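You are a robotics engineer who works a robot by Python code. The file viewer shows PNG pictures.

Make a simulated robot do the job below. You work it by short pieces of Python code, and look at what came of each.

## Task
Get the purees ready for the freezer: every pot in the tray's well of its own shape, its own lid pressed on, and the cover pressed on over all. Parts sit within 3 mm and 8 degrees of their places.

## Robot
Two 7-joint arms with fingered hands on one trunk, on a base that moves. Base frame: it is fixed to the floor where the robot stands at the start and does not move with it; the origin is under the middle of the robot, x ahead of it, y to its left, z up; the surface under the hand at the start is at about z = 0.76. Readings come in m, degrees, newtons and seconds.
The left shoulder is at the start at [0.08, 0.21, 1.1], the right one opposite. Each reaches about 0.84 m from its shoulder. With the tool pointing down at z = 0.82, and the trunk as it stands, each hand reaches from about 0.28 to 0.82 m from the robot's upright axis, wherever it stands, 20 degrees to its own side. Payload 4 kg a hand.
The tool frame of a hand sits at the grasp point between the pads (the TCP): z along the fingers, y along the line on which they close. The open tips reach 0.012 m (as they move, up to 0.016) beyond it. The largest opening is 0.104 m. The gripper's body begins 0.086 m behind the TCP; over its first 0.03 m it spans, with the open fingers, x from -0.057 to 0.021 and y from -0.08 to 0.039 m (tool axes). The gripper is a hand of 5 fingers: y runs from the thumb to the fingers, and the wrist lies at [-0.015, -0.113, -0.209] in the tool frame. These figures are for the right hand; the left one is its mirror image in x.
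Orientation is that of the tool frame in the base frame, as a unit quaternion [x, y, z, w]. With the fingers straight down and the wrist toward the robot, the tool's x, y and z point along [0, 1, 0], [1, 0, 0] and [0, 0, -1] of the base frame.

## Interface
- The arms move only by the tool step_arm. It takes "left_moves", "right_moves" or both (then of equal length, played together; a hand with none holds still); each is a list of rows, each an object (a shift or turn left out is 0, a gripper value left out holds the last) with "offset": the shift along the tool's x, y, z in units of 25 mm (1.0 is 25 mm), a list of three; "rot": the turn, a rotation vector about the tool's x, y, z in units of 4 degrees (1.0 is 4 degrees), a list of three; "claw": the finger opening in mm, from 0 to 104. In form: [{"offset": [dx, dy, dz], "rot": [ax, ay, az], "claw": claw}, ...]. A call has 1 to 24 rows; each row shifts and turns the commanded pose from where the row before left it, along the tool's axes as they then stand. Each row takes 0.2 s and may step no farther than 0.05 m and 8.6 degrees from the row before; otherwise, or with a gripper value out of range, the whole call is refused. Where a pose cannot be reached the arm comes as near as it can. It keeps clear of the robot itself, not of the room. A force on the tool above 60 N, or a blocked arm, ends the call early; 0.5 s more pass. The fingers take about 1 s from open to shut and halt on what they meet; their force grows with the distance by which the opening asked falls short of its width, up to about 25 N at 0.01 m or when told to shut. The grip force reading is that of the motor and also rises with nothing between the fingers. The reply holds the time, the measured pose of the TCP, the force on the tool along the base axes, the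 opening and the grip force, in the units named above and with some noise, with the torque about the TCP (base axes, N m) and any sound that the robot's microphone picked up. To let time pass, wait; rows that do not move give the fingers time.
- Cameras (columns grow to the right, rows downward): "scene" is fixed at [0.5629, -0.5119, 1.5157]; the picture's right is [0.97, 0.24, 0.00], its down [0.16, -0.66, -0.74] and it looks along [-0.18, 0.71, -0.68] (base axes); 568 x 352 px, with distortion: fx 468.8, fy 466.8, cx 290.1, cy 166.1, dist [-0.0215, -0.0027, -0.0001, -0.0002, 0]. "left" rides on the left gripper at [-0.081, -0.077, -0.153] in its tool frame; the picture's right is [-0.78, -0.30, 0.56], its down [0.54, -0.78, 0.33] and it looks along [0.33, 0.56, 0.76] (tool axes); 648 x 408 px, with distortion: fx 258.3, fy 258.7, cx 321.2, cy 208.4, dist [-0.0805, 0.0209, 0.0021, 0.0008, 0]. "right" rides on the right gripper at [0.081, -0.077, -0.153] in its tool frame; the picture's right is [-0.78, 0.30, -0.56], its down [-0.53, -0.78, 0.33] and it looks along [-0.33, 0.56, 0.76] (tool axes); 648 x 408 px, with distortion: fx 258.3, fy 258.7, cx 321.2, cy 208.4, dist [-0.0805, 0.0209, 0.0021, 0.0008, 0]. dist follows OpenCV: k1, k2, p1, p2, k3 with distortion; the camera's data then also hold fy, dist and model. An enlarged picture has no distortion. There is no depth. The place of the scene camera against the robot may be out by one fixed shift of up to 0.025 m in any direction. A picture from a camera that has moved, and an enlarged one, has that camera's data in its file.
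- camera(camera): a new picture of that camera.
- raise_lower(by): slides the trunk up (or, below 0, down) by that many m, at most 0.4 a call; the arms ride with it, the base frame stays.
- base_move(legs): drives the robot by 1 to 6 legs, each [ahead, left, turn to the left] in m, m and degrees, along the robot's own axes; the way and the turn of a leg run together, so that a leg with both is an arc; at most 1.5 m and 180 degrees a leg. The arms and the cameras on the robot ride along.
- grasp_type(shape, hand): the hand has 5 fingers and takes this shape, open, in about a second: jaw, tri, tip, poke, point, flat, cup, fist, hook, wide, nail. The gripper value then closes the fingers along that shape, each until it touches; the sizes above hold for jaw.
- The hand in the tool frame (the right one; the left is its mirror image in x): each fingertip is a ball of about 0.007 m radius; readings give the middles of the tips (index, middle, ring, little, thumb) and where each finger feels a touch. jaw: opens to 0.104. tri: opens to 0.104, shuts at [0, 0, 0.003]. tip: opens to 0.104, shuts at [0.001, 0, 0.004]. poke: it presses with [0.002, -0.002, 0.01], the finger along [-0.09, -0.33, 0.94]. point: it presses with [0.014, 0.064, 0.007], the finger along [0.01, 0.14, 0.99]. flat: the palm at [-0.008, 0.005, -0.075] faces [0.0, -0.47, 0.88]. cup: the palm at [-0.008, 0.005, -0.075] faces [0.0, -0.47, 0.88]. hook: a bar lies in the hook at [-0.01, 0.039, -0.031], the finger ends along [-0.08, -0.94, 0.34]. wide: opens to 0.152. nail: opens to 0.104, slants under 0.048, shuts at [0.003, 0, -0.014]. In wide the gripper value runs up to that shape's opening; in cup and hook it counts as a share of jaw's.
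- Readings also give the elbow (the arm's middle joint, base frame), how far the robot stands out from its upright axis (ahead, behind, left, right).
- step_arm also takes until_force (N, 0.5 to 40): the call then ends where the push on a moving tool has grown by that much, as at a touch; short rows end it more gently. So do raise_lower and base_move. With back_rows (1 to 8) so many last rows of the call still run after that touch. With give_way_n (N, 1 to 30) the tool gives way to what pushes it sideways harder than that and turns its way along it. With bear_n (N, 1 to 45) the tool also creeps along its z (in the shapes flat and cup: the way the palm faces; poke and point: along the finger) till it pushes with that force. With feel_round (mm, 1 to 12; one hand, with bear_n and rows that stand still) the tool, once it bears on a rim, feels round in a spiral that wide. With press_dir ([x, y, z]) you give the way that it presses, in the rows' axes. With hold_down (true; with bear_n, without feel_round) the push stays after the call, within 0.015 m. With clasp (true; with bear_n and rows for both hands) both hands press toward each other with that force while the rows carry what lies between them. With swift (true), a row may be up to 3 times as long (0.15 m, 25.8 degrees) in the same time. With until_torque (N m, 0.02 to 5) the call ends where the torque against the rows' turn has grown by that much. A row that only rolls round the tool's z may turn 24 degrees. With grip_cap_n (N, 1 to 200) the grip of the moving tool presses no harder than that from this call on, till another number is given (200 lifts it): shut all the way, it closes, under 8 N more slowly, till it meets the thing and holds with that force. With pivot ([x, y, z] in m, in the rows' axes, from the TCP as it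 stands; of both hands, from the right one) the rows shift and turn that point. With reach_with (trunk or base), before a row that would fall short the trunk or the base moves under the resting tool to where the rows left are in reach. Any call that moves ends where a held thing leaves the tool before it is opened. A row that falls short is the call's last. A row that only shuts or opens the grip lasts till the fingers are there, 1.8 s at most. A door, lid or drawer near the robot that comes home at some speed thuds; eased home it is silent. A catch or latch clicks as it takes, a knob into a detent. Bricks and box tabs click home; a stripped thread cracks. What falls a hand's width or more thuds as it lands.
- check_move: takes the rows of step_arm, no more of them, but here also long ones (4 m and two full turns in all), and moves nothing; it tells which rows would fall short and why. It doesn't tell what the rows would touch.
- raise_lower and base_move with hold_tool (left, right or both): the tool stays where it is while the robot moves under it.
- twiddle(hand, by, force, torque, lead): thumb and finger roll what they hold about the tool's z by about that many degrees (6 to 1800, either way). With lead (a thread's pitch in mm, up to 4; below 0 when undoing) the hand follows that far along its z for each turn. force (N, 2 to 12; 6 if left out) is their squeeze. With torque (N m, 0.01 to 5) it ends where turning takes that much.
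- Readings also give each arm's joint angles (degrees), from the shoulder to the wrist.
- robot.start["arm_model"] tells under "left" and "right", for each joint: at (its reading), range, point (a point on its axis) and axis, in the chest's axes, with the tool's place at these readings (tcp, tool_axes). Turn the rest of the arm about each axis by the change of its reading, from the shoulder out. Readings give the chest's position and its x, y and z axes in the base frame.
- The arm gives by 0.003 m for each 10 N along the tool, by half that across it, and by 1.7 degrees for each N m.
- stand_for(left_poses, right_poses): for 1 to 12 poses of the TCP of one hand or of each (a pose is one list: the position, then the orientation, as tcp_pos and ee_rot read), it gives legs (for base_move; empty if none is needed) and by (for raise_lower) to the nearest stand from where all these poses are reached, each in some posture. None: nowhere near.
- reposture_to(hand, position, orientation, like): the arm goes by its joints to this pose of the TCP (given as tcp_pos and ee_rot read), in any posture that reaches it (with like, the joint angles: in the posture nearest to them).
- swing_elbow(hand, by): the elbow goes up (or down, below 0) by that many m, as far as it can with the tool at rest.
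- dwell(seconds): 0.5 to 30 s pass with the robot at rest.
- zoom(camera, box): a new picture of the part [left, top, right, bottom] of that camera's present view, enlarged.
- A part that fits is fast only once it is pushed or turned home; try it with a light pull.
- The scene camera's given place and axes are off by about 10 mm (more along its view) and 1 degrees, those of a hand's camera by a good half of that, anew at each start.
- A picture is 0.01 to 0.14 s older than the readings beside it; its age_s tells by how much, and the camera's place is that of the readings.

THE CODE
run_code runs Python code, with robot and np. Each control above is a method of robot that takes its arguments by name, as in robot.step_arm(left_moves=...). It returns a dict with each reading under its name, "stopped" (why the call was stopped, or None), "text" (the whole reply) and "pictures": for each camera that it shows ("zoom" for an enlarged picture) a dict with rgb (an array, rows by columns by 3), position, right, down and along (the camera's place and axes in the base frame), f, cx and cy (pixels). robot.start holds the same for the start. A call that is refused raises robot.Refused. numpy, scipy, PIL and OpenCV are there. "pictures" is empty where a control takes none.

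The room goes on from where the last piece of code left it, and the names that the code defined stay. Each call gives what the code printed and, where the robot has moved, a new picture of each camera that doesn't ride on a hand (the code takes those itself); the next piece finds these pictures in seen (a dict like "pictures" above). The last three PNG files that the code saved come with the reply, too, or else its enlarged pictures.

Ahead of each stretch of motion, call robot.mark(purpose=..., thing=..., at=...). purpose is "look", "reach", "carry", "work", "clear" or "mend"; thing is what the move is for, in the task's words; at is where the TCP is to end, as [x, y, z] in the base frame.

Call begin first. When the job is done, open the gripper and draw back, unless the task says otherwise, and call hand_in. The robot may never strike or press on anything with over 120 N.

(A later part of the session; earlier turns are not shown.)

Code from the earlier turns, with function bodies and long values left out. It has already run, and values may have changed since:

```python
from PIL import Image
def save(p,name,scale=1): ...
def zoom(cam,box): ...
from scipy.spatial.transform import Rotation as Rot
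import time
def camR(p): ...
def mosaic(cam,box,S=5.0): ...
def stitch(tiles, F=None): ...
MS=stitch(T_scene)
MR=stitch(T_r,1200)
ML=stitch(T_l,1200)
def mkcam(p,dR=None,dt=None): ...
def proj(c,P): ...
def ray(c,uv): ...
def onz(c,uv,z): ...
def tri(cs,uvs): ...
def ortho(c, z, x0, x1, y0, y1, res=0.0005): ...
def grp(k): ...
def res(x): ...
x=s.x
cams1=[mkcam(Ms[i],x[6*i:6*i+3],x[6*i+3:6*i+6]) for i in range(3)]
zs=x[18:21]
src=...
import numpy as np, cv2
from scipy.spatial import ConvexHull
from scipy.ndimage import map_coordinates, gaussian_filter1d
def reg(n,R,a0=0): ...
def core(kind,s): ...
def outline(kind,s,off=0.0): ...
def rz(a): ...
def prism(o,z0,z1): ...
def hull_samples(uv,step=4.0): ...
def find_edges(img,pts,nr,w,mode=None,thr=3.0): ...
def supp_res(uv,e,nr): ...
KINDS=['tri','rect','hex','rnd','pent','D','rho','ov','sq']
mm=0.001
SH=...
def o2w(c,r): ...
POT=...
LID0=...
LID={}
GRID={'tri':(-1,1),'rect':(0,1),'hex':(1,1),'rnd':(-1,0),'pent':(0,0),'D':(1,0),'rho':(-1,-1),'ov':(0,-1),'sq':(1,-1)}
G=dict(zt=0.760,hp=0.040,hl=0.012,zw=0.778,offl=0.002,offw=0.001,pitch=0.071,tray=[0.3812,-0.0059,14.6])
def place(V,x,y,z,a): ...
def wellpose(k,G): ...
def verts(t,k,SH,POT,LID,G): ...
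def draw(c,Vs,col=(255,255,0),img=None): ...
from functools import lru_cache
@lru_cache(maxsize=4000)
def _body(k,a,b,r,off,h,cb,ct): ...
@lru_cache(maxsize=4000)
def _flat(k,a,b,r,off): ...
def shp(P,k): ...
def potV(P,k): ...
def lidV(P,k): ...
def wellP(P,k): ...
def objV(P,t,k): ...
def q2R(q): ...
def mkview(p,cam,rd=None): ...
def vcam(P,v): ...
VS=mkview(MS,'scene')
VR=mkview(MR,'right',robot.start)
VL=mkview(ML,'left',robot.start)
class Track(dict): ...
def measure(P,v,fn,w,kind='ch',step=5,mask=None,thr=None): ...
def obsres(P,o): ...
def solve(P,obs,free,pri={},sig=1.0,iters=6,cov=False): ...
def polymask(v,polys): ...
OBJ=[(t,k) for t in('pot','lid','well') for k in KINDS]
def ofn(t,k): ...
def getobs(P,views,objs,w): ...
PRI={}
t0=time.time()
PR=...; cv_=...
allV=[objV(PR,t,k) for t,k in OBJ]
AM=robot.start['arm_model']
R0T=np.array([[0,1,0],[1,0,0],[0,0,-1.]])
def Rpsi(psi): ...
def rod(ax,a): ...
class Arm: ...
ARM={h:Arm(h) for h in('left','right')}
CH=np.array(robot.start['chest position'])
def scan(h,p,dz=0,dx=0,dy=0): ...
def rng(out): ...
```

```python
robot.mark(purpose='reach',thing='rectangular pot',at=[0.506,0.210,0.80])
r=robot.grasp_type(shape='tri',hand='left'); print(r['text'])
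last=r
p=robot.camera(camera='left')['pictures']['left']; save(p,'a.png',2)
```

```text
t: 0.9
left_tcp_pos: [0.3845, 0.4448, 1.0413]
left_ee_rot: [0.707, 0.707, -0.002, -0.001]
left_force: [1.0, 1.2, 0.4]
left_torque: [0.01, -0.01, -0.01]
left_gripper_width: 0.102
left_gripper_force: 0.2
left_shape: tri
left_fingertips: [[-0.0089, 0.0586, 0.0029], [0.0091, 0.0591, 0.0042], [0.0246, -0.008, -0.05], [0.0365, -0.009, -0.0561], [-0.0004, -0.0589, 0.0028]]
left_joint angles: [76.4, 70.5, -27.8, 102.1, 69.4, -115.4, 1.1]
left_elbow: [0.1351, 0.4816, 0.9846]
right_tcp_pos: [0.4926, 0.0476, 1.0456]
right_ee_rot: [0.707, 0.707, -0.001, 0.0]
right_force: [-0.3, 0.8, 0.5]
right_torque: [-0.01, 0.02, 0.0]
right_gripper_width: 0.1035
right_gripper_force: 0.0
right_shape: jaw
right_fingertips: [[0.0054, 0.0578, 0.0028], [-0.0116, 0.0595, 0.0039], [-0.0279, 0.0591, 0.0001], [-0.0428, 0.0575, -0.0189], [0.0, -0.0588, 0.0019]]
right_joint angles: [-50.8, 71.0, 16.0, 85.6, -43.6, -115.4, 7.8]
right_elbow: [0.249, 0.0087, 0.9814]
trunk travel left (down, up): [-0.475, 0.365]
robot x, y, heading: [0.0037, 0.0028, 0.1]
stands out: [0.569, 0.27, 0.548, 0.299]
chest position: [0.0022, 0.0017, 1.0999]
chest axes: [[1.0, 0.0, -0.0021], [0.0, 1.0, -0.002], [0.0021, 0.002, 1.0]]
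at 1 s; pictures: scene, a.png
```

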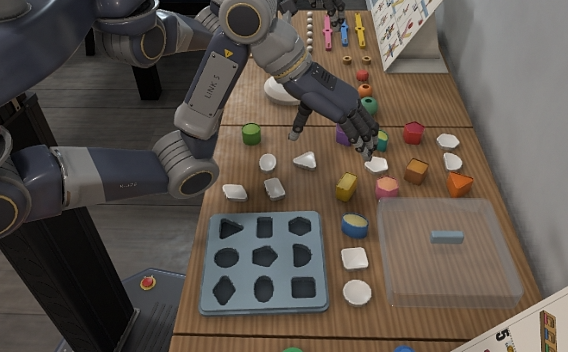

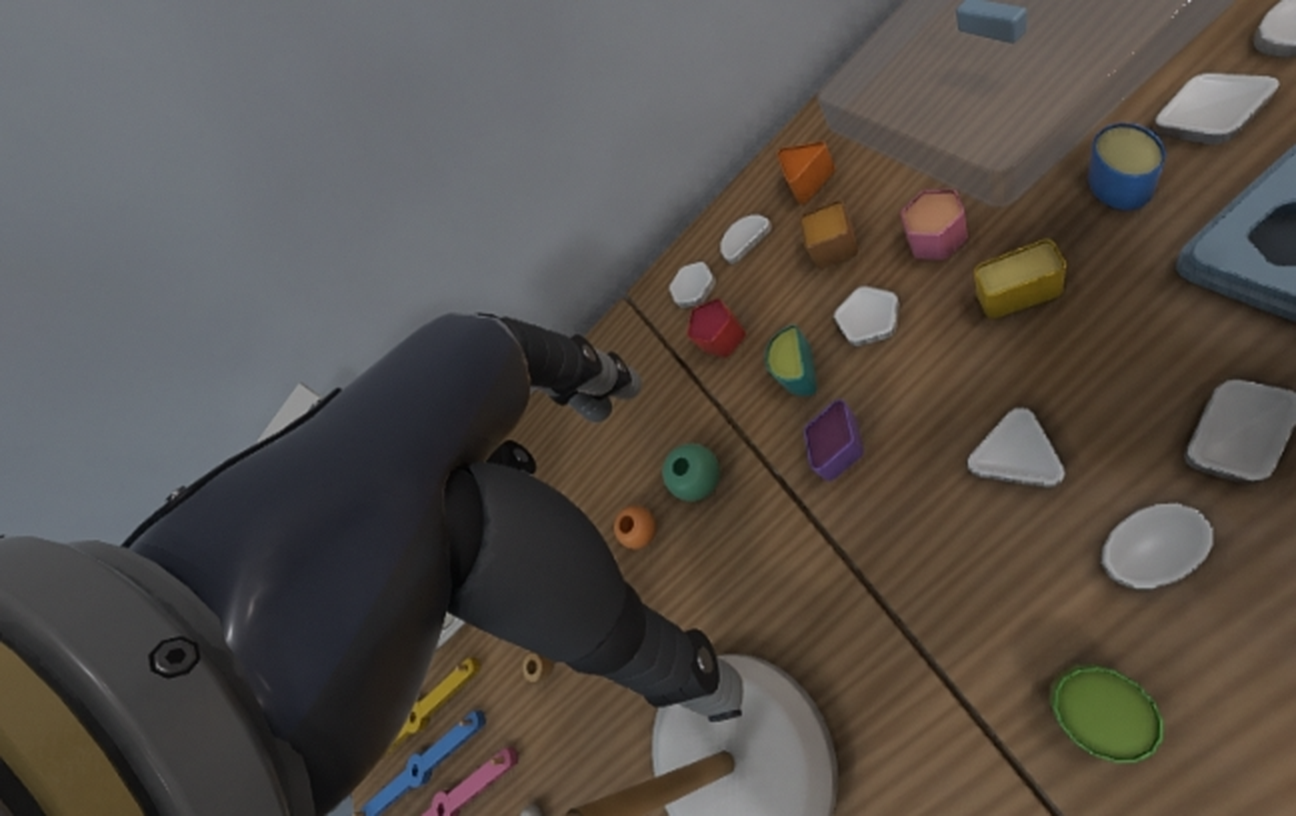

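```python
from scipy.spatial.transform import Slerp
CMD={'left':[np.array([0.3843,0.4449,1.0412]),R0T.copy()],'right':[np.array([0.4924,0.0477,1.0453]),R0T.copy()]}
def psi_of(R): return np.degrees(np.arctan2(R[1,1],R[0,1]))
def fillet(pts,rad):
    pts=[np.array(p,float) for p in pts]; out=[pts[0]]
    for i in range(1,len(pts)-1):
        a,b,c=pts[i-1],pts[i],pts[i+1]; la=np.linalg.norm(b-a); lc=np.linalg.norm(c-b)
        ra=rad[i-1] if np.ndim(rad) else rad
        r1=min(ra,la*(0.5 if i>1 else 0.7)); r2=min(ra,lc*(0.5 if i<len(pts)-2 else 0.7))
        p0=b+(a-b)/la*r1; p2=b+(c-b)/lc*r2
        for t in np.linspace(0,1,12): out.append((1-t)**2*p0+2*t*(1-t)*b+t*t*p2)
    out.append(pts[-1]); return np.array(out)
def path(h,pts,R1,n=None,v=0.036,rad=0.03,rot_span=(0,1),claw=None,claw_span=(0,1),start=None):
    p0,R0=start or CMD[h]
    C=fillet([p0]+list(pts),rad); s=np.r_[0,np.cumsum(np.linalg.norm(np.diff(C,axis=0),axis=1))]; L=s[-1]
    rv=Rot.from_matrix(R1@R0.T).as_rotvec(); ang=np.degrees(np.linalg.norm(rv))
    def prof(n):
        w=np.minimum(1,np.minimum(np.arange(n)+0.7,n-1-np.arange(n)+0.5)/2.6); return np.cumsum(w)/w.sum()
    def build(n):
        u=prof(n); P=np.c_[[np.interp(u*L,s,C[:,j]) for j in range(3)]].T if L>1e-9 else np.tile(p0,(n,1))
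        ur=np.clip((u-rot_span[0])/(rot_span[1]-rot_span[0]),0,1)
        return u,P,ur
    if n is None:
        for n in range(1,60):
            u,P,ur=build(n)
            if np.diff(np.r_[0,u]).max()*L<=v and np.diff(np.r_[0,ur]).max()*ang<=7.5: break
    u,P,ur=build(n)
    poses=[(P[i],Rot.from_rotvec(rv*ur[i]).as_matrix()@R0) for i in range(n)]
    cl=[None]*n
    if claw is not None:
        for i in range(n):
            if u[i]>=claw_span[0]: cl[i]=claw
    return poses,cl
def to_rows(start,poses,cl):
    p,R=start; rows=[]
    for (p1,R1),c in zip(poses,cl):
        d={'offset':(R.T@(p1-p)/0.025).round(5).tolist(),'rot':(np.degrees(Rot.from_matrix(R.T@R1).as_rotvec())/4).round(5).tolist()}
        if c is not None: d['claw']=float(c)
        rows.append(d); p,R=p1,R1
    return rows
def meas(r,h): return np.array(r[h+'_tcp_pos'],float),q2R(r[h+'_ee_rot'])
def brief(r,h='left'):
    p,R=meas(r,h); c=CMD[h]
    extra=[l for l in r['text'].split('\n') if not l.startswith(('t:','left_tcp','left_ee','left_force','left_torque','left_gripper_','left_shape','left_fingertips','left_joint','left_elbow','right_tcp','right_ee','right_force','right_torque','right_gripper_','right_shape','right_fingertips','right_joint','right_elbow','trunk','robot x','stands','chest'))]
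    print(f"t={r['t']} {h} p={(p*1000).round(1)} psi={psi_of(R):.2f} dp={((p-c[0])*1000).round(1)} dR={np.degrees(Rot.from_matrix(R@c[1].T).as_rotvec()).round(2)} F={r[h+'_force']} T={r[h+'_torque']} w={r[h+'_gripper_width']} gf={r[h+'_gripper_force']} stopped={r['stopped']}",extra)
LOG=[]
def run(h,pc,quiet=False,**kw):
    global last
    poses,cl=pc
    for i in range(0,len(poses),24):
        rows=to_rows(CMD[h],poses[i:i+24],cl[i:i+24])
        r=robot.step_arm(**{h+'_moves':rows},**kw); last=r; LOG.append({k:v for k,v in r.items() if k!='pictures'})
        if r['stopped']:
            CMD[h]=[meas(r,h)[0],poses[i:i+24][-1][1]]; break
        CMD[h]=list(poses[i:i+24][-1])
    if not quiet: brief(r,h)
    return r
def check(h,pc,start=None):
    rows=to_rows(start or CMD[h],*pc); return robot.check_move(**{h+'_moves':rows})
pl=path('left',[[0.506,0.2103,0.86]],Rpsi(-15.7),n=14,claw=56)
pr=path('right',[[0.46,-0.16,1.03],[0.38,-0.34,0.97]],Rpsi(60),n=14,rad=0.1)
for h,pc in(('left',pl),('right',pr)):
    rows=to_rows(CMD[h],*pc); print(max(np.linalg.norm(r['offset'])*25 for r in rows),max(np.linalg.norm(r['rot'])*4 for r in rows))
c=robot.check_move(left_moves=to_rows(CMD['left'],*pl),right_moves=to_rows(CMD['right'],*pr)); print({k:v for k,v in c.items() if k!='pictures'})
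```

```text
27.496490064642792 1.3472
35.58811474530506 5.14852
{'stopped': None, 'text': "right hand would fall short: row 10, 11, 12, 13, 14 (row 10: the arm would meet the robot's body; short by 0.005 m and 1.0 degrees; another posture of the arm reaches the last pose; with reach_with the robot looks for a place from which the rows are in reach)\nleft fingertips at the last pose, as now bent (base frame): [[0.558, 0.185, 0.857], [0.564, 0.201, 0.856], [0.504, 0.235, 0.91], [0.506, 0.247, 0.916], [0.448, 0.225, 0.859]]\nright fingertips at the last pose, as now bent (base frame): [[0.402, -0.287, 0.968], [0.418, -0.295, 0.967], [0.432, -0.304, 0.971], [0.444, -0.313, 0.99], [0.349, -0.392, 0.969]]", 'right hand would fall short': "row 10, 11, 12, 13, 14 (row 10: the arm would meet the robot's body; short by 0.005 m and 1.0 degrees; another posture of the arm reaches the last pose; with reach_with the robot looks for a place from which the rows are in reach)", 'left fingertips at the last pose, as now bent (base frame)': [[0.558, 0.185, 0.857], [0.564, 0.201, 0.856], [0.504, 0.235, 0.91], [0.506, 0.247, 0.916], [0.448, 0.225, 0.859]], 'right fingertips at the last pose, as now bent (base frame)': [[0.402, -0.287, 0.968], [0.418, -0.295, 0.967], [0.432, -0.304, 0.971], [0.444, -0.313, 0.99], [0.349, -0.392, 0.969]]}
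at 1 s; pictures: scene
```

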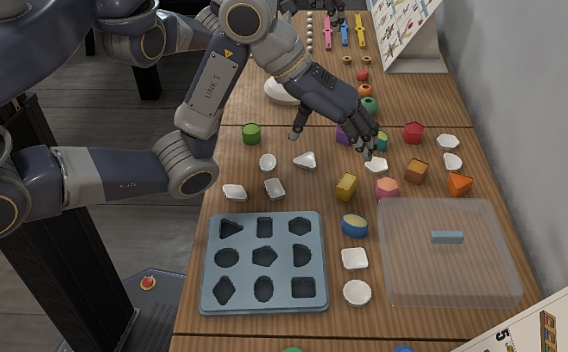

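```python
def ck(h,pc,start=None):
    t=check(h,pc,start)['text'].split('\n'); return t[0][:230]
for pts,ps in [([[0.50,-0.15,0.98],[0.44,-0.34,0.95]],60),([[0.50,-0.15,0.98],[0.44,-0.34,0.95]],30),([[0.50,-0.15,0.98],[0.44,-0.38,0.95]],0),([[0.52,-0.15,0.95],[0.40,-0.36,0.93]],60),([[0.52,-0.15,0.93],[0.40,-0.36,0.92]],60),([[0.55,-0.15,1.0],[0.46,-0.42,0.97]],45),([[0.55,-0.15,1.0],[0.40,-0.45,0.97]],0),([[0.55,-0.15,1.0],[0.40,-0.45,0.97]],-30)]:
    pc=path('right',pts,Rpsi(ps),n=16,rad=0.1); print(pts,ps,ck('right',pc))
a=ARM['right']
for p,ps in(([0.38,-0.34,0.97],60),([0.40,-0.36,0.93],60)):
  for q0 in (a.at,[50,70,0,100,0,-100,0],[70,70,-25,100,60,-110,0],[70,70,25,100,-60,-110,0]):
    q,e=a.ik(np.array(p)-CH,Rpsi(ps),q0,100); print(q.round(0),round(e,4),(a.fk(q)[2][3]+CH).round(2))
```

```text
[[0.5, -0.15, 0.98], [0.44, -0.34, 0.95]] 60 every row is in reach
[[0.5, -0.15, 0.98], [0.44, -0.34, 0.95]] 30 every row is in reach
[[0.5, -0.15, 0.98], [0.44, -0.38, 0.95]] 0 every row is in reach
[[0.52, -0.15, 0.95], [0.4, -0.36, 0.93]] 60 every row is in reach
[[0.52, -0.15, 0.93], [0.4, -0.36, 0.92]] 60 every row is in reach
[[0.55, -0.15, 1.0], [0.46, -0.42, 0.97]] 45 every row is in reach
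[[0.55, -0.15, 1.0], [0.4, -0.45, 0.97]] 0 every row is in reach
[[0.55, -0.15, 1.0], [0.4, -0.45, 0.97]] -30 every row is in reach
[  -8.  119.   97.  100.  -97. -110. -145.] 0.0 [ 0.34 -0.15  1.25]
[ 87.  81. -64. 100. 112. -91. -44.] 0.0 [ 0.08 -0.51  1.04]
[ 87.  81. -64. 100. 112. -91. -44.] 0.0 [ 0.08 -0.51  1.04]
[   3.  115.   99.  120.  -99. -113.  170.] 0.1359 [ 0.35 -0.2   1.23]
[  -3.  114.  105.   94.  -93. -105. -145.] 0.0 [ 0.35 -0.18  1.23]
[ 86.  77. -69.  94. 108. -89. -51.] 0.0 [ 0.08 -0.5   1.03]
[ 86.  77. -69.  94. 108. -89. -51.] 0.0 [ 0.08 -0.5   1.03]
[   5.  108.  103.  115.  -92. -113.  170.] 0.1382 [ 0.36 -0.22  1.2 ]
at 1 s; pictures: scene
```

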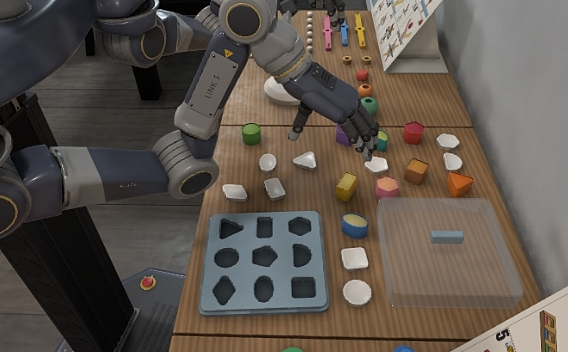

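```python
p=zoom('right',[320,230,640,408]); save(p,'a.png',2)
c=mkcam(p)
p2=robot.camera(camera='scene')['pictures']['scene']; save(p2,'b.png',2)
q1,e=a.ik(np.array([0.40,-0.36,0.97])-CH,Rpsi(60),[86,77,-69,94,108,-89,-51],100); print(q1.round(1),e)
for u in np.linspace(0,1,9):
    q=a.at*(1-u)+q1*u; pp,RR,P,A=a.fk(q); print((pp+CH).round(3),RR[:,2].round(2),'elbow',(P[3]+CH).round(2),'wrist',(P[5]+CH).round(2))
```

```text
[ 85.4  83.1 -66.2  92.9 113.3 -90.8 -48.7] 2.618455766672135e-16
[0.49  0.046 1.048] [ 0.  0. -1.] elbow [0.25 0.01 0.98] wrist [0.38 0.03 1.26]
[0.544 0.    1.089] [ 0.17 -0.02 -0.99] elbow [ 0.31 -0.05  0.99] wrist [ 0.4  -0.03  1.28]
[ 0.578 -0.052  1.116] [ 0.3  -0.09 -0.95] elbow [ 0.35 -0.13  1.  ] wrist [ 0.42 -0.09  1.29]
[ 0.594 -0.108  1.124] [ 0.38 -0.18 -0.91] elbow [ 0.37 -0.22  1.01] wrist [ 0.43 -0.14  1.29]
[ 0.593 -0.166  1.109] [ 0.4  -0.26 -0.88] elbow [ 0.35 -0.3   1.01] wrist [ 0.43 -0.2   1.28]
[ 0.573 -0.226  1.077] [ 0.36 -0.31 -0.88] elbow [ 0.31 -0.38  1.02] wrist [ 0.43 -0.26  1.27]
[ 0.532 -0.284  1.035] [ 0.25 -0.29 -0.92] elbow [ 0.25 -0.45  1.03] wrist [ 0.43 -0.32  1.25]
[ 0.471 -0.331  0.996] [ 0.12 -0.2  -0.97] elbow [ 0.17 -0.49  1.04] wrist [ 0.4  -0.39  1.22]
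[ 0.4  -0.36  0.97] [ 0.  0. -1.] elbow [ 0.09 -0.51  1.06] wrist [ 0.36 -0.47  1.18]
at 1 s; pictures: a.png, b.png
```

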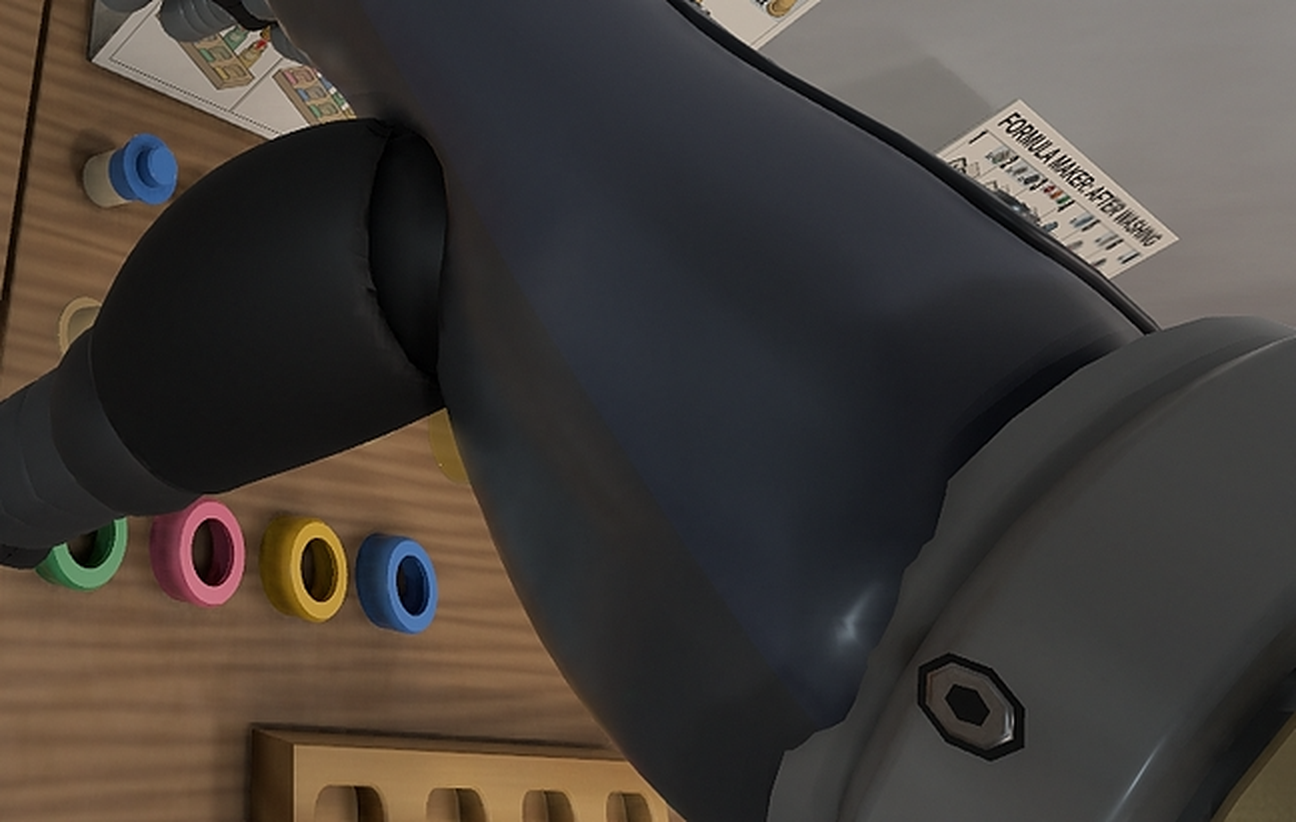

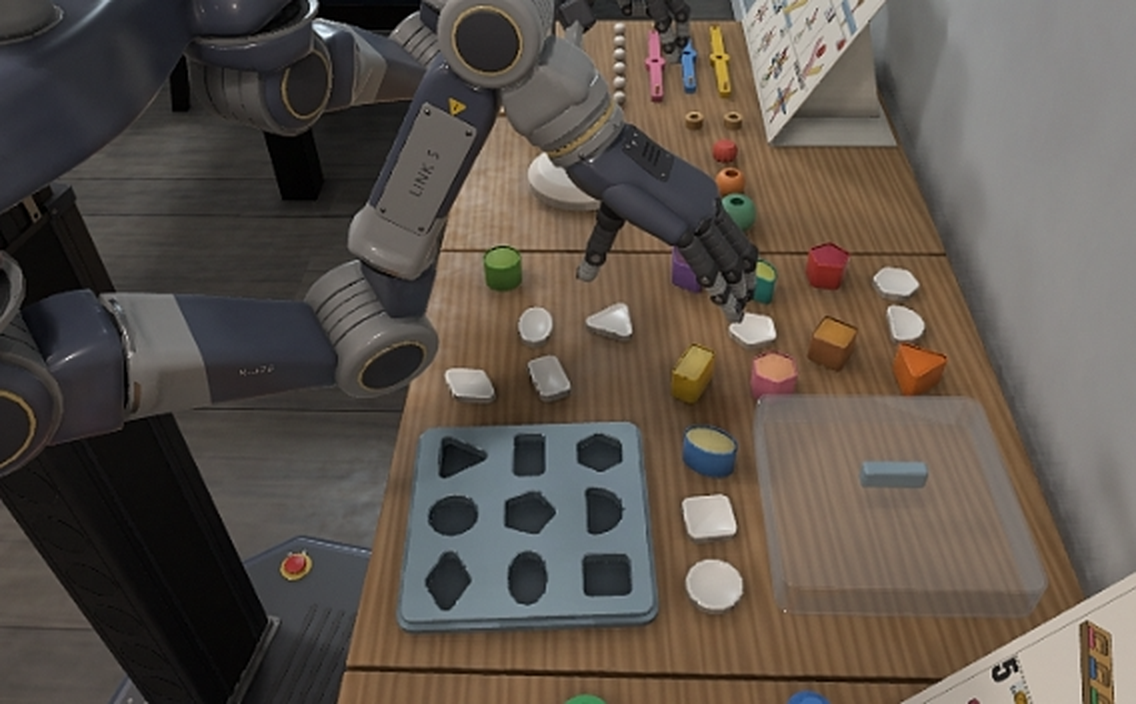

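```python
robot.mark(purpose='clear',thing='right hand, away from over the tray',at=[0.40,-0.36,0.97])
r=robot.reposture_to(hand='right',position=[0.40,-0.36,0.97],orientation=Rot.from_matrix(Rpsi(60)).as_quat().tolist(),like=q1.tolist())
CMD['right']=[np.array([0.40,-0.36,0.97]),Rpsi(60)]; last=r
print(r['text'])
p=robot.camera(camera='right')['pictures']['right']; save(p,'a.png',2)
p=zoom('scene',[200,0,400,124]); save(p,'b.png',2); pz=p
```

```text
t: 6.2
left_tcp_pos: [0.3844, 0.4426, 1.042]
left_ee_rot: [0.707, 0.707, -0.002, -0.001]
left_force: [-0.7, -0.6, -0.4]
left_torque: [0.03, 0.01, -0.02]
left_gripper_width: 0.102
left_gripper_force: 0.0
left_shape: tri
left_fingertips: [[-0.0089, 0.0586, 0.0029], [0.0091, 0.0591, 0.0042], [0.0247, -0.0071, -0.0551], [0.036, -0.0085, -0.062], [0.0002, -0.0594, 0.0015]]
left_joint angles: [76.4, 70.2, -27.9, 102.0, 69.2, -115.2, 0.8]
left_elbow: [0.1351, 0.4816, 0.9846]
right_tcp_pos: [0.4, -0.3598, 0.9707]
right_ee_rot: [0.261, 0.965, -0.002, 0.001]
right_force: [-0.8, 0.0, 0.3]
right_torque: [-0.04, 0.02, -0.04]
right_gripper_width: 0.1039
right_gripper_force: 0.1
right_shape: jaw
right_fingertips: [[0.0054, 0.0578, 0.0028], [-0.0116, 0.0595, 0.0039], [-0.0279, 0.0591, 0.0001], [-0.0428, 0.0575, -0.0189], [0.0, -0.0588, 0.0019]]
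right_joint angles: [84.9, 80.9, -63.9, 93.5, 111.0, -92.6, -47.7]
right_elbow: [0.0875, -0.5079, 1.0459]
trunk travel left (down, up): [-0.475, 0.365]
robot x, y, heading: [0.0037, 0.0028, 0.1]
stands out: [0.476, 0.27, 0.546, 0.561]
chest position: [0.003, -0.0002, 1.1014]
chest axes: [[1.0, 0.0, -0.0017], [0.0, 1.0, 0.0], [0.0017, 0.0, 1.0]]
at 6 s; pictures: scene, a.png, b.png
```

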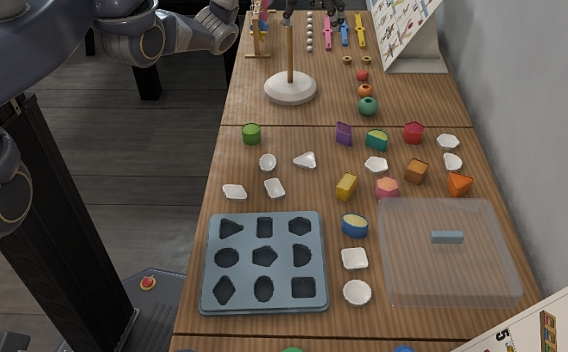

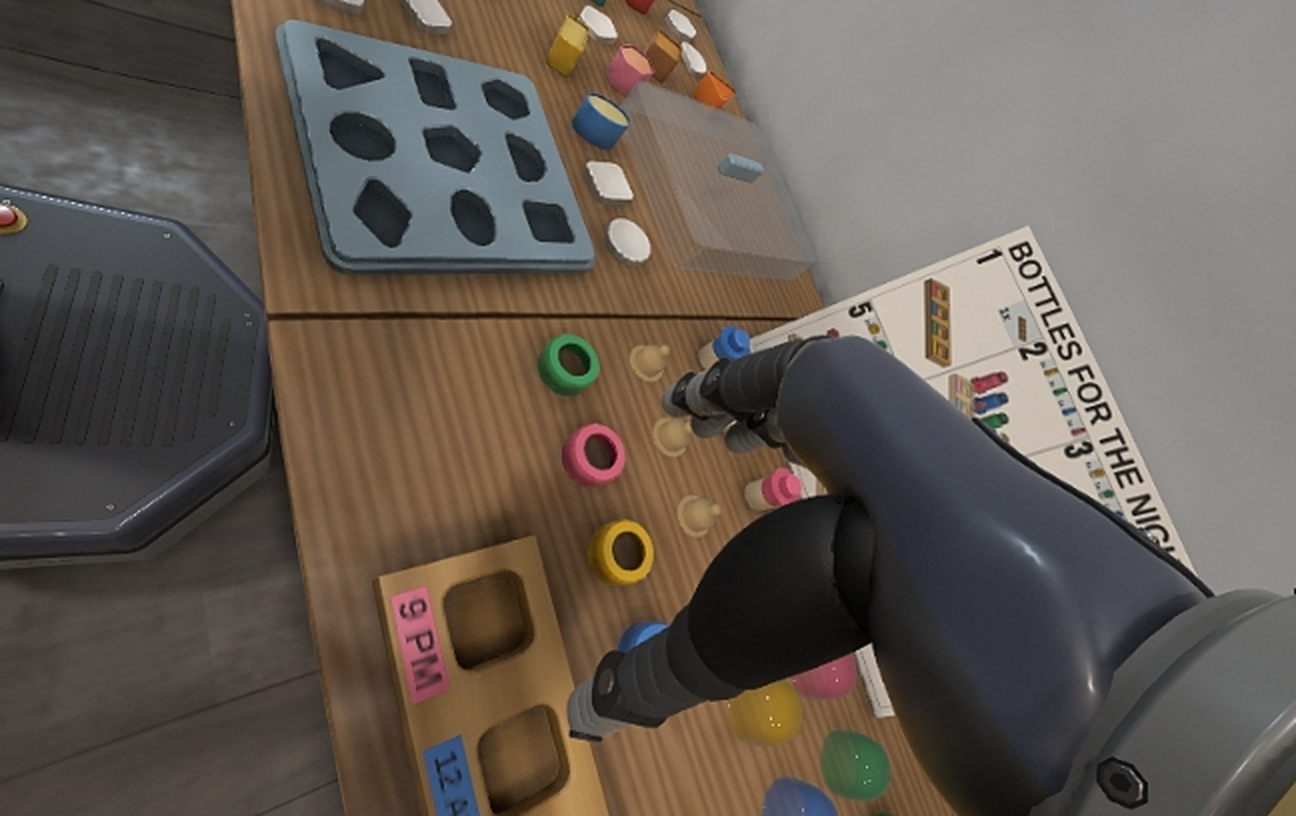

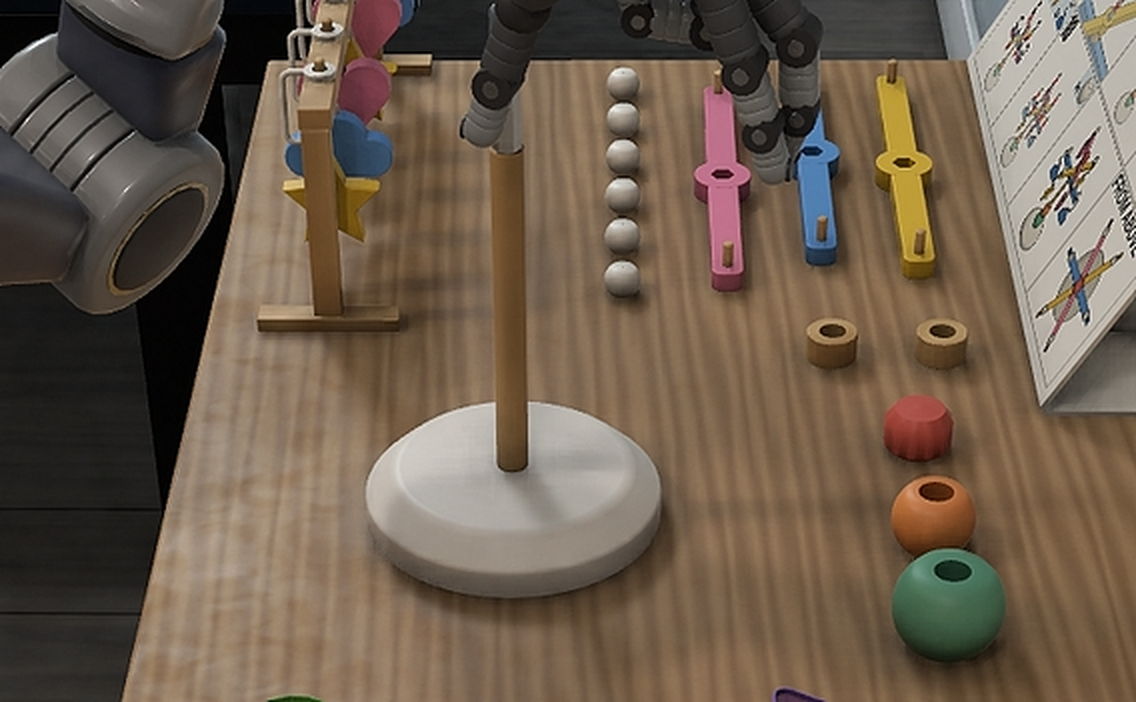

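```python
vz=mkview(pz,'scene'); c=vcam(PR,vz)
b=onz(c,np.array([514,520])/2,0.763+0.008); print('base',b)
for zz in(0.785,0.79): print(onz(c,np.array([512,464])/2,zz))
b=onz(c,np.array([512,464])/2,0.787)
for zz in np.arange(0.9,1.1,0.02): print(round(zz,2),(proj(c,[b[0],b[1],zz])*2).round(0))
rb=onz(c,np.array([328,312])/2,0.773); print('rack',rb)
for zz in np.arange(0.86,1.0,0.02): print(round(zz,2),(proj(c,[rb[0],rb[1],zz])*2).round(0))
MS2=stitch(mosaic('scene',[190,110,530,320],5)); VS2=mkview(MS2,'scene')
VS2['mask']=polymask(VS2,[[(935,430),(1500,435),(1500,500),(935,500)],[(1285,300),(1340,300),(1340,325),(1285,325)]])
rr=robot.dwell(seconds=0.5) if False else None
MR2=stitch(mosaic('right',[130,0,420,145],5),1300); VR2=mkview(MR2,'right',last)
print(MR2['position'],MR2['along'])
allV=[objV(PR,t,k) for t,k in OBJ]
Image.fromarray(draw(vcam(PR,VR2),allV)).save('a.png')
```

```text
base [0.29984149 0.56008738 0.771     ]
[0.29245574 0.5881986  0.785     ]
[0.29430054 0.58067709 0.79      ]
0.9 [508. 260.]
0.92 [507. 221.]
0.94 [507. 182.]
0.96 [506. 141.]
0.98 [505. 100.]
1.0 [504.  57.]
1.02 [504.  14.]
1.04 [503. -31.]
1.06 [502. -76.]
1.08 [ 501. -123.]
1.1 [ 500. -171.]
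rack [0.15294137 0.7345319  0.773     ]
0.86 [318. 166.]
0.88 [315. 131.]
0.9 [313.  95.]
0.92 [310.  58.]
0.94 [307.  21.]
0.96 [304. -17.]
0.98 [302. -56.]
1.0 [299. -96.]
[ 0.2915 -0.3852  1.1209] [ 0.5696  0.3093 -0.7615]
at 6 s; pictures: a.png
```

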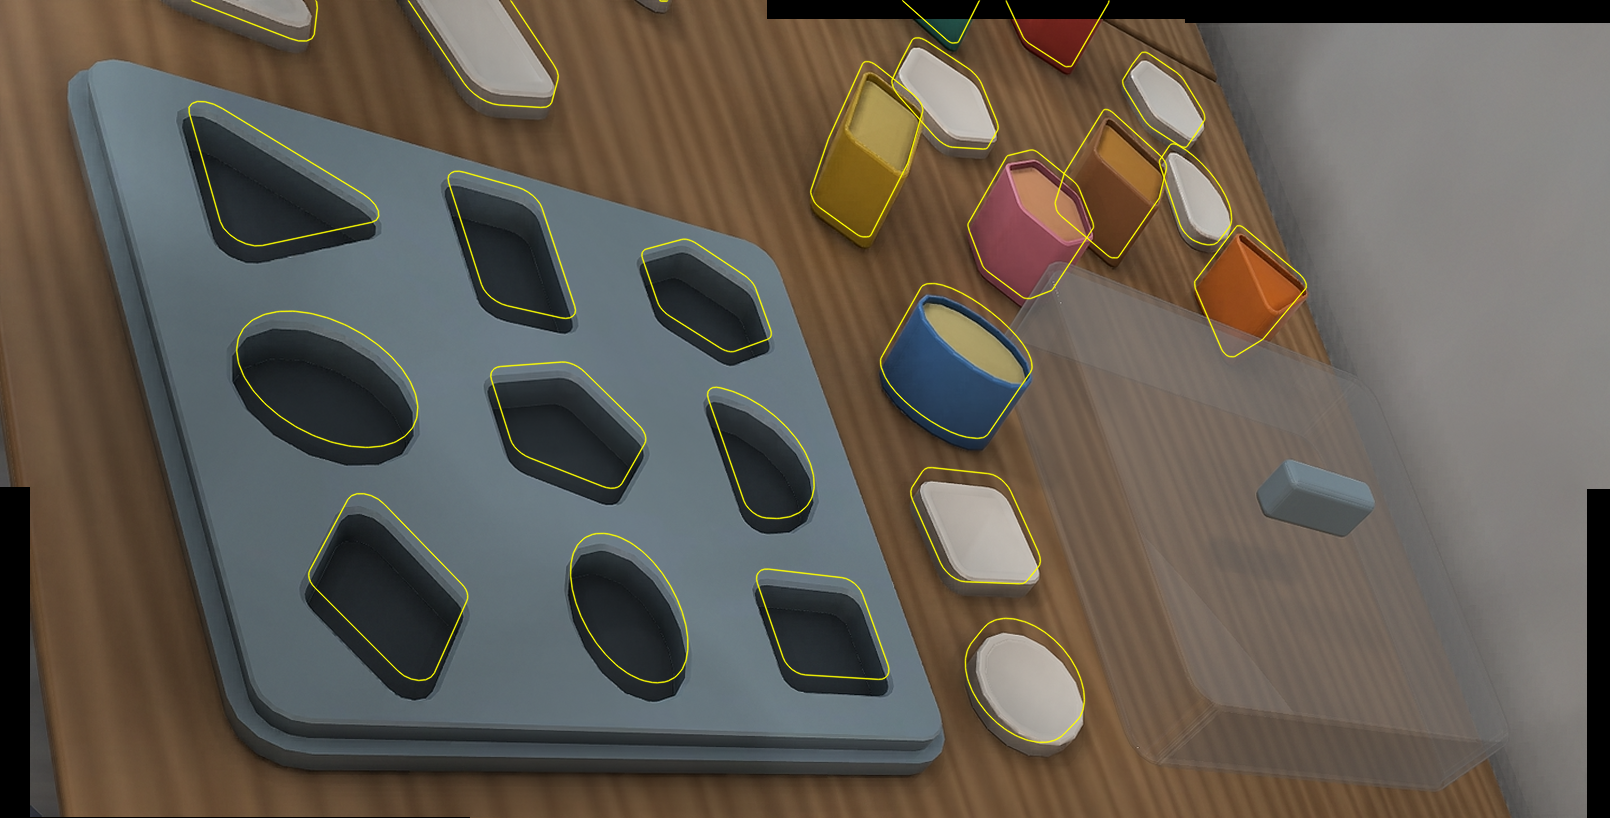

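```python
PR={k:float(v) for k,v in PR.items()}
PR.update({'cw':1.5,'chh':1.5}); PRI.update({'cw':(1.5,0.3),'chh':(1.5,0.7)})
def wellTop(P,k):
    w=wellP(P,k); return place(_flat(k,*shp(P,k),(P['offw']+P['cw'])*mm),w[0],w[1],(P['zw']+P['chh'])*mm,w[2])
def obsres(P,o):
    c=vcam(P,o['v']); r=supp_res(proj(c,o['fn'](P)),o['e'],o['n'])
    if 'fn2' in o: r=np.maximum(r,supp_res(proj(c,o['fn2'](P)),o['e'],o['n']))
    return r
def getobs(P,views,objs,w):
    obs=[]
    for v in views:
        for t,k in objs:
            if (t,k) in v.get('skip',()): continue
            o=measure(P,v,ofn(t,k),w,'lum' if t=='well' else 'ch')
            if o:
                o['name']=(v['cam'],t,k); obs.append(o)
                if t=='well': o['fn2']=(lambda k: lambda P: wellTop(P,k))(k)
    return obs
NV=0
def addview(v):
    global NV
    v['id']=NV
    for j in range(3):
        PR[f'v{NV}.r{j}']=0.;PR[f'v{NV}.t{j}']=0.;PRI[f'v{NV}.r{j}']=(0,0.06);PRI[f'v{NV}.t{j}']=(0,0.25)
    NV+=1; return v
for v in(VR,VL,VR2): addview(v)
# coarse: right view 2 by well centres
VR2['skip']=[('pot','pent'),('pot','D'),('pot','rho'),('lid','tri'),('lid','rho')]
P2=dict(PR); i=VR2['id']
for w,sg in((20,8),(12,4),(6,2)):
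    ob=getobs(P2,[VR2],[('well',k) for k in KINDS]+[('pot','ov'),('lid','sq'),('lid','rnd'),('pot','rect'),('pot','hex')],w)
    P2=solve(P2,ob,[f'v{i}.{c}{j}' for c in 'rt' for j in range(3)],{},sg,5)
print({k:round(P2[k],2) for k in P2 if k.startswith(f'v{i}')})
VIEWS=[VS2,VR,VL,VR2]
ob=getobs(P2,VIEWS,OBJ,4)
PR=solve(P2,ob,P2.keys(),PRI,1.5,8)
for it in range(2):
    obs0=getobs(PR,VIEWS,OBJ,4); PR,cv_=solve(PR,obs0,PR.keys(),PRI,1,5,True)
r=np.concatenate([obsres(PR,o) for o in obs0]); print(np.median(np.abs(r)))
def show(P,cv=None,pre=('scen','left','righ','tray','zt','v','hp','hl','zw','off','pit','cw','chh')):
    print(' '.join(f"{k}={P[k]:.2f}"+(f"±{cv[k]:.2f}" if cv and k in cv else '') for k in P if k.startswith(pre)))
show(PR,cv_)
```

```text
{'v2.r0': np.float64(-0.05), 'v2.t0': np.float64(0.38), 'v2.r1': np.float64(-0.03), 'v2.t1': np.float64(7.57), 'v2.r2': np.float64(-0.05), 'v2.t2': np.float64(0.59)}
0.2648733597367823
zt=760.97±2.82 hp=37.48±0.28 hl=10.06±0.29 zw=777.53±2.78 offl=3.11±0.05 offw=0.74±0.04 pitch=71.81±0.37 tray.x=382.20±1.57 tray.y=-7.22±1.36 tray.a=15.16±0.20 scene.r0=-0.65±0.04 scene.t0=3.44±1.26 scene.r1=0.79±0.04 scene.t1=-4.24±1.24 scene.r2=-0.53±0.15 scene.t2=2.19±2.77 right.r0=0.15±0.05 right.t0=0.12±1.52 right.r1=0.21±0.05 right.t1=3.00±1.63 right.r2=-0.55±0.16 right.t2=-1.70±2.44 left.r0=0.01±0.08 left.t0=-3.14±2.23 left.r1=0.59±0.07 left.t1=-1.76±2.29 left.r2=0.34±0.16 left.t2=1.83±2.44 cw=1.50±0.27 chh=1.52±0.27 v0.r0=0.01±0.05 v0.t0=-0.00±0.25 v0.r1=0.00±0.05 v0.t1=-0.00±0.25 v0.r2=0.03±0.04 v0.t2=0.08±0.23 v1.r0=0.01±0.06 v1.t0=-0.01±0.25 v1.r1=0.00±0.06 v1.t1=-0.02±0.25 v1.r2=-0.01±0.06 v1.t2=-0.01±0.25 v2.r0=-0.00±0.05 v2.t0=0.01±0.25 v2.r1=-0.01±0.05 v2.t1=0.01±0.25 v2.r2=-0.03±0.04 v2.t2=-0.07±0.23
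at 6 s; pictures: none, as the robot has not moved
```

```python
def ppos(t,k): return np.array([PR[f'{t}.{k}.x']*mm,PR[f'{t}.{k}.y']*mm]),PR[f'{t}.{k}.a']
xy,a_=ppos('pot','rect'); print(xy,a_)
robot.mark(purpose='reach',thing='rectangular pot',at=[xy[0],xy[1],0.797])
pc=path('left',[[xy[0],xy[1],0.90],[xy[0],xy[1],0.845]],Rpsi(a_),claw=48,rad=0.05)
print(len(pc[0]),ck('left',pc))
r=run('left',pc); print(r['text'])
p=robot.camera(camera='left')['pictures']['left']; save(p,'a.png',2)
```

```text
[0.50850593 0.20952802] -15.32150671950756
13 every row is in reach
t=9.5 left p=[507.4 208.3 844.9] psi=-15.11 dp=[-1.1 -1.2 -0.1] dR=[-0.16  0.02  0.21] F=[-0.4, 0.0, 0.7] T=[0.0, 0.01, 0.01] w=0.0475 gf=0.1 stopped=None ["left joints allow a turn about the tool's z of: [180.0, -60.0]"]
t: 9.5
left_tcp_pos: [0.5074, 0.2083, 0.8449]
left_ee_rot: [0.794, 0.608, -0.001, 0.001]
left_force: [-0.4, 0.0, 0.7]
left_torque: [0.0, 0.01, 0.01]
left_gripper_width: 0.0475
left_gripper_force: 0.1
left_shape: tri
left_fingertips: [[-0.0085, 0.031, 0.0034], [0.0096, 0.0303, 0.0035], [0.0247, -0.0071, -0.0551], [0.0368, -0.0081, -0.0624], [0.0002, -0.0318, 0.0026]]
left_joint angles: [57.7, 54.8, -71.6, 106.7, 45.7, -79.4, 19.5]
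left_elbow: [0.19, 0.4237, 0.9212]
right_tcp_pos: [0.4005, -0.3607, 0.9704]
right_ee_rot: [0.261, 0.965, -0.002, 0.0]
right_force: [-0.4, -0.3, -0.2]
right_torque: [-0.01, 0.01, 0.0]
right_gripper_width: 0.1039
right_gripper_force: 0.0
right_shape: jaw
right_fingertips: [[0.0054, 0.0578, 0.0028], [-0.0116, 0.0595, 0.0039], [-0.0279, 0.0591, 0.0001], [-0.0428, 0.0575, -0.0189], [0.0, -0.0588, 0.0019]]
right_joint angles: [84.9, 81.0, -63.7, 93.4, 111.2, -92.7, -47.6]
right_elbow: [0.0878, -0.5046, 1.0421]
left joints allow a turn about the tool's z of: [180.0, -60.0]
trunk travel left (down, up): [-0.475, 0.365]
robot x, y, heading: [0.0037, 0.0028, 0.1]
stands out: [0.576, 0.27, 0.501, 0.561]
chest position: [0.0026, -0.0003, 1.1007]
chest axes: [[1.0, 0.0, -0.0021], [0.0, 1.0, 0.0005], [0.0021, -0.0005, 1.0]]
at 10 s; pictures: scene, a.png
```

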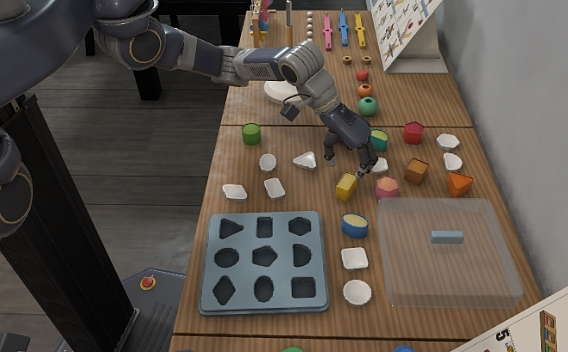

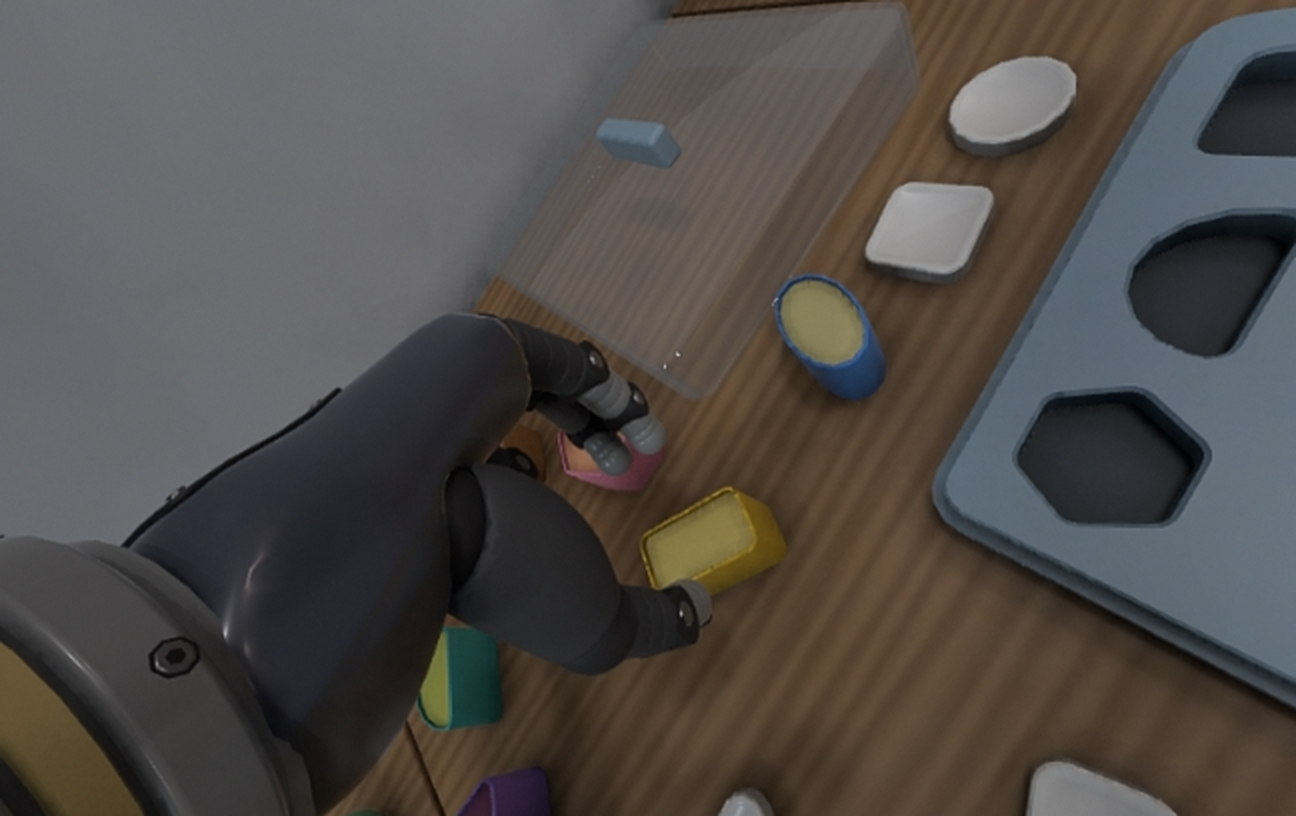

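```python
KH=np.array([[258.3,0,321.2],[0,258.7,208.4],[0,0,1]]); DH=np.array([-0.0805,0.0209,0.0021,0.0008,0])
def und(px): return cv2.undistortPoints(np.array(px,float).reshape(-1,1,2),KH,DH).reshape(-1,2)
def handmask(v,rd,h='left',grow=1.0):
    H,W=v['rgb'].shape[:2]; m=np.zeros((H,W),np.uint8); f=v['f']; c0=np.array([v['cx'],v['cy']])
    def px(p):
        p=np.array(p,float)/2
        if h=='right': p[:,0]=648-p[:,0]
        return und(p)*f+c0
    cv2.fillPoly(m,[px([(0,525),(130,535),(440,305),(510,308),(548,430),(548,480),(600,530),(628,600),(622,670),(570,682),(458,627),(392,760),(325,816),(0,816)]).astype(np.int32)],1)
    c=vcam(PR,v); p,R=meas(rd,h); tips=np.array(rd[h+'_fingertips'])@R.T+p
    for i,kn,rk in((0,(520,345),40),(1,(540,405),30),(4,(600,628),48)):
        uv=proj(c,tips[i]); d=((tips[i]-c['t'])@c['R'])[2]; rt=0.0095*grow*f/d; k=px([kn])[0]; rk=rk/2/258*f
        for u in np.linspace(0,1,14):
            q=uv*(1-u)+k*u
            if i==0: q=q+np.array([0.6 if h=='left' else -0.6,-0.8])*np.sin(np.pi*u)*0.025*f
            cv2.circle(m,(int(q[0]),int(q[1])),int(rt*(1-u)+rk*u+np.sin(np.pi*u)*0.015*f),1,-1)
    return m>0
def lview(box=(300,0,648,408),S=4,F=1200,rd=None):
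    rd=rd or last
    v=mkview(stitch(mosaic('left',box,S),F),'left',rd); v['mask']=handmask(v,rd); return v
def showv(v,Vs,name,P=None,scale=1,crop=None,edges=None):
    img=v['rgb'].copy()
    if v.get('mask') is not None:
        cs,_=cv2.findContours(v['mask'].astype(np.uint8),cv2.RETR_LIST,cv2.CHAIN_APPROX_SIMPLE); cv2.drawContours(img,cs,-1,(255,0,255),1)
    img=draw(vcam(P or PR,v),Vs,img=img)
    if edges:
        for o in edges:
            if o['v'] is v:
                for e in o['e']: cv2.circle(img,(int(round(e[0]*16)),int(round(e[1]*16))),20,(0,255,0),-1,cv2.LINE_AA,4)
    if crop is not None: img=img[max(0,crop[1]):crop[3],max(0,crop[0]):crop[2]]
    if scale!=1: img=cv2.resize(img,None,fx=scale,fy=scale,interpolation=cv2.INTER_AREA if scale<1 else cv2.INTER_CUBIC)
    if name: Image.fromarray(img).save(name)
    return img
VL2=addview(lview()); print(VL2['t0'],VL2['pt'])
VL2['skip']=[('pot',k) for k in KINDS if k not in('rect','ov')]+[('lid',k) for k in KINDS if k not in('sq','rnd','rect')]
def coarse(v,objs,P=None,ws=((20,8),(12,4),(6,2))):
    P2=dict(P or PR); i=v['id']
    for w,sg in ws:
        ob=getobs(P2,[v],objs,w)
        P2=solve(P2,ob,[f'v{i}.{c}{j}' for c in 'rt' for j in range(3)],{f'v{i}.r{j}':(0,0.5) for j in range(3)},sg,5)
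    print({k:round(float(P2[k]),2) for k in P2 if k.startswith(f'v{i}.')}); return P2
P2=coarse(VL2,OBJ)
obs0+=getobs(P2,[VL2],OBJ,4)
PR,cv_=solve(P2,obs0,P2.keys(),PRI,1.2,8,True); show(PR,cv_)
showv(VL2,[objV(PR,t,k) for t,k in OBJ],'a.png',scale=0.7)
print(ppos('pot','rect'))
```

```text
[0.4104 0.1491 0.9994] [0.5074 0.2083 0.8449]
{'v3.r0': 0.02, 'v3.t0': 3.65, 'v3.r1': -0.17, 'v3.t1': -1.05, 'v3.r2': 0.04, 'v3.t2': 1.05}
zt=760.55±2.49 hp=37.51±0.27 hl=10.08±0.31 zw=777.13±2.48 offl=3.09±0.04 offw=0.73±0.04 pitch=71.84±0.30 tray.x=384.53±0.75 tray.y=-2.26±0.83 tray.a=14.50±0.14 scene.r0=-0.64±0.04 scene.t0=-0.06±0.95 scene.r1=0.79±0.04 scene.t1=-1.66±0.72 scene.r2=-1.20±0.08 scene.t2=2.16±2.61 right.r0=0.15±0.05 right.t0=4.70±0.81 right.r1=0.22±0.05 right.t1=6.95±0.74 right.r2=0.10±0.09 right.t2=-1.54±2.44 left.r0=-0.02±0.07 left.t0=2.74±0.97 left.r1=0.58±0.06 left.t1=5.30±0.84 left.r2=0.98±0.09 left.t2=1.71±2.44 cw=1.50±0.27 chh=1.53±0.28 v0.r0=0.01±0.05 v0.t0=-0.01±0.25 v0.r1=0.00±0.05 v0.t1=-0.01±0.25 v0.r2=0.01±0.04 v0.t2=0.06±0.23 v1.r0=0.04±0.05 v1.t0=-0.22±0.24 v1.r1=0.07±0.05 v1.t1=0.03±0.24 v1.r2=-0.04±0.04 v1.t2=-0.07±0.23 v2.r0=-0.00±0.05 v2.t0=-0.01±0.25 v2.r1=-0.01±0.05 v2.t1=0.05±0.25 v2.r2=-0.03±0.04 v2.t2=-0.06±0.23 v3.r0=-0.05±0.05 v3.t0=0.23±0.24 v3.r1=-0.06±0.05 v3.t1=-0.08±0.24 v3.r2=0.00±0.04 v3.t2=0.06±0.23
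(array([0.51346512, 0.21313245]), np.float64(-16.13036854244853))
at 10 s; pictures: a.png
```

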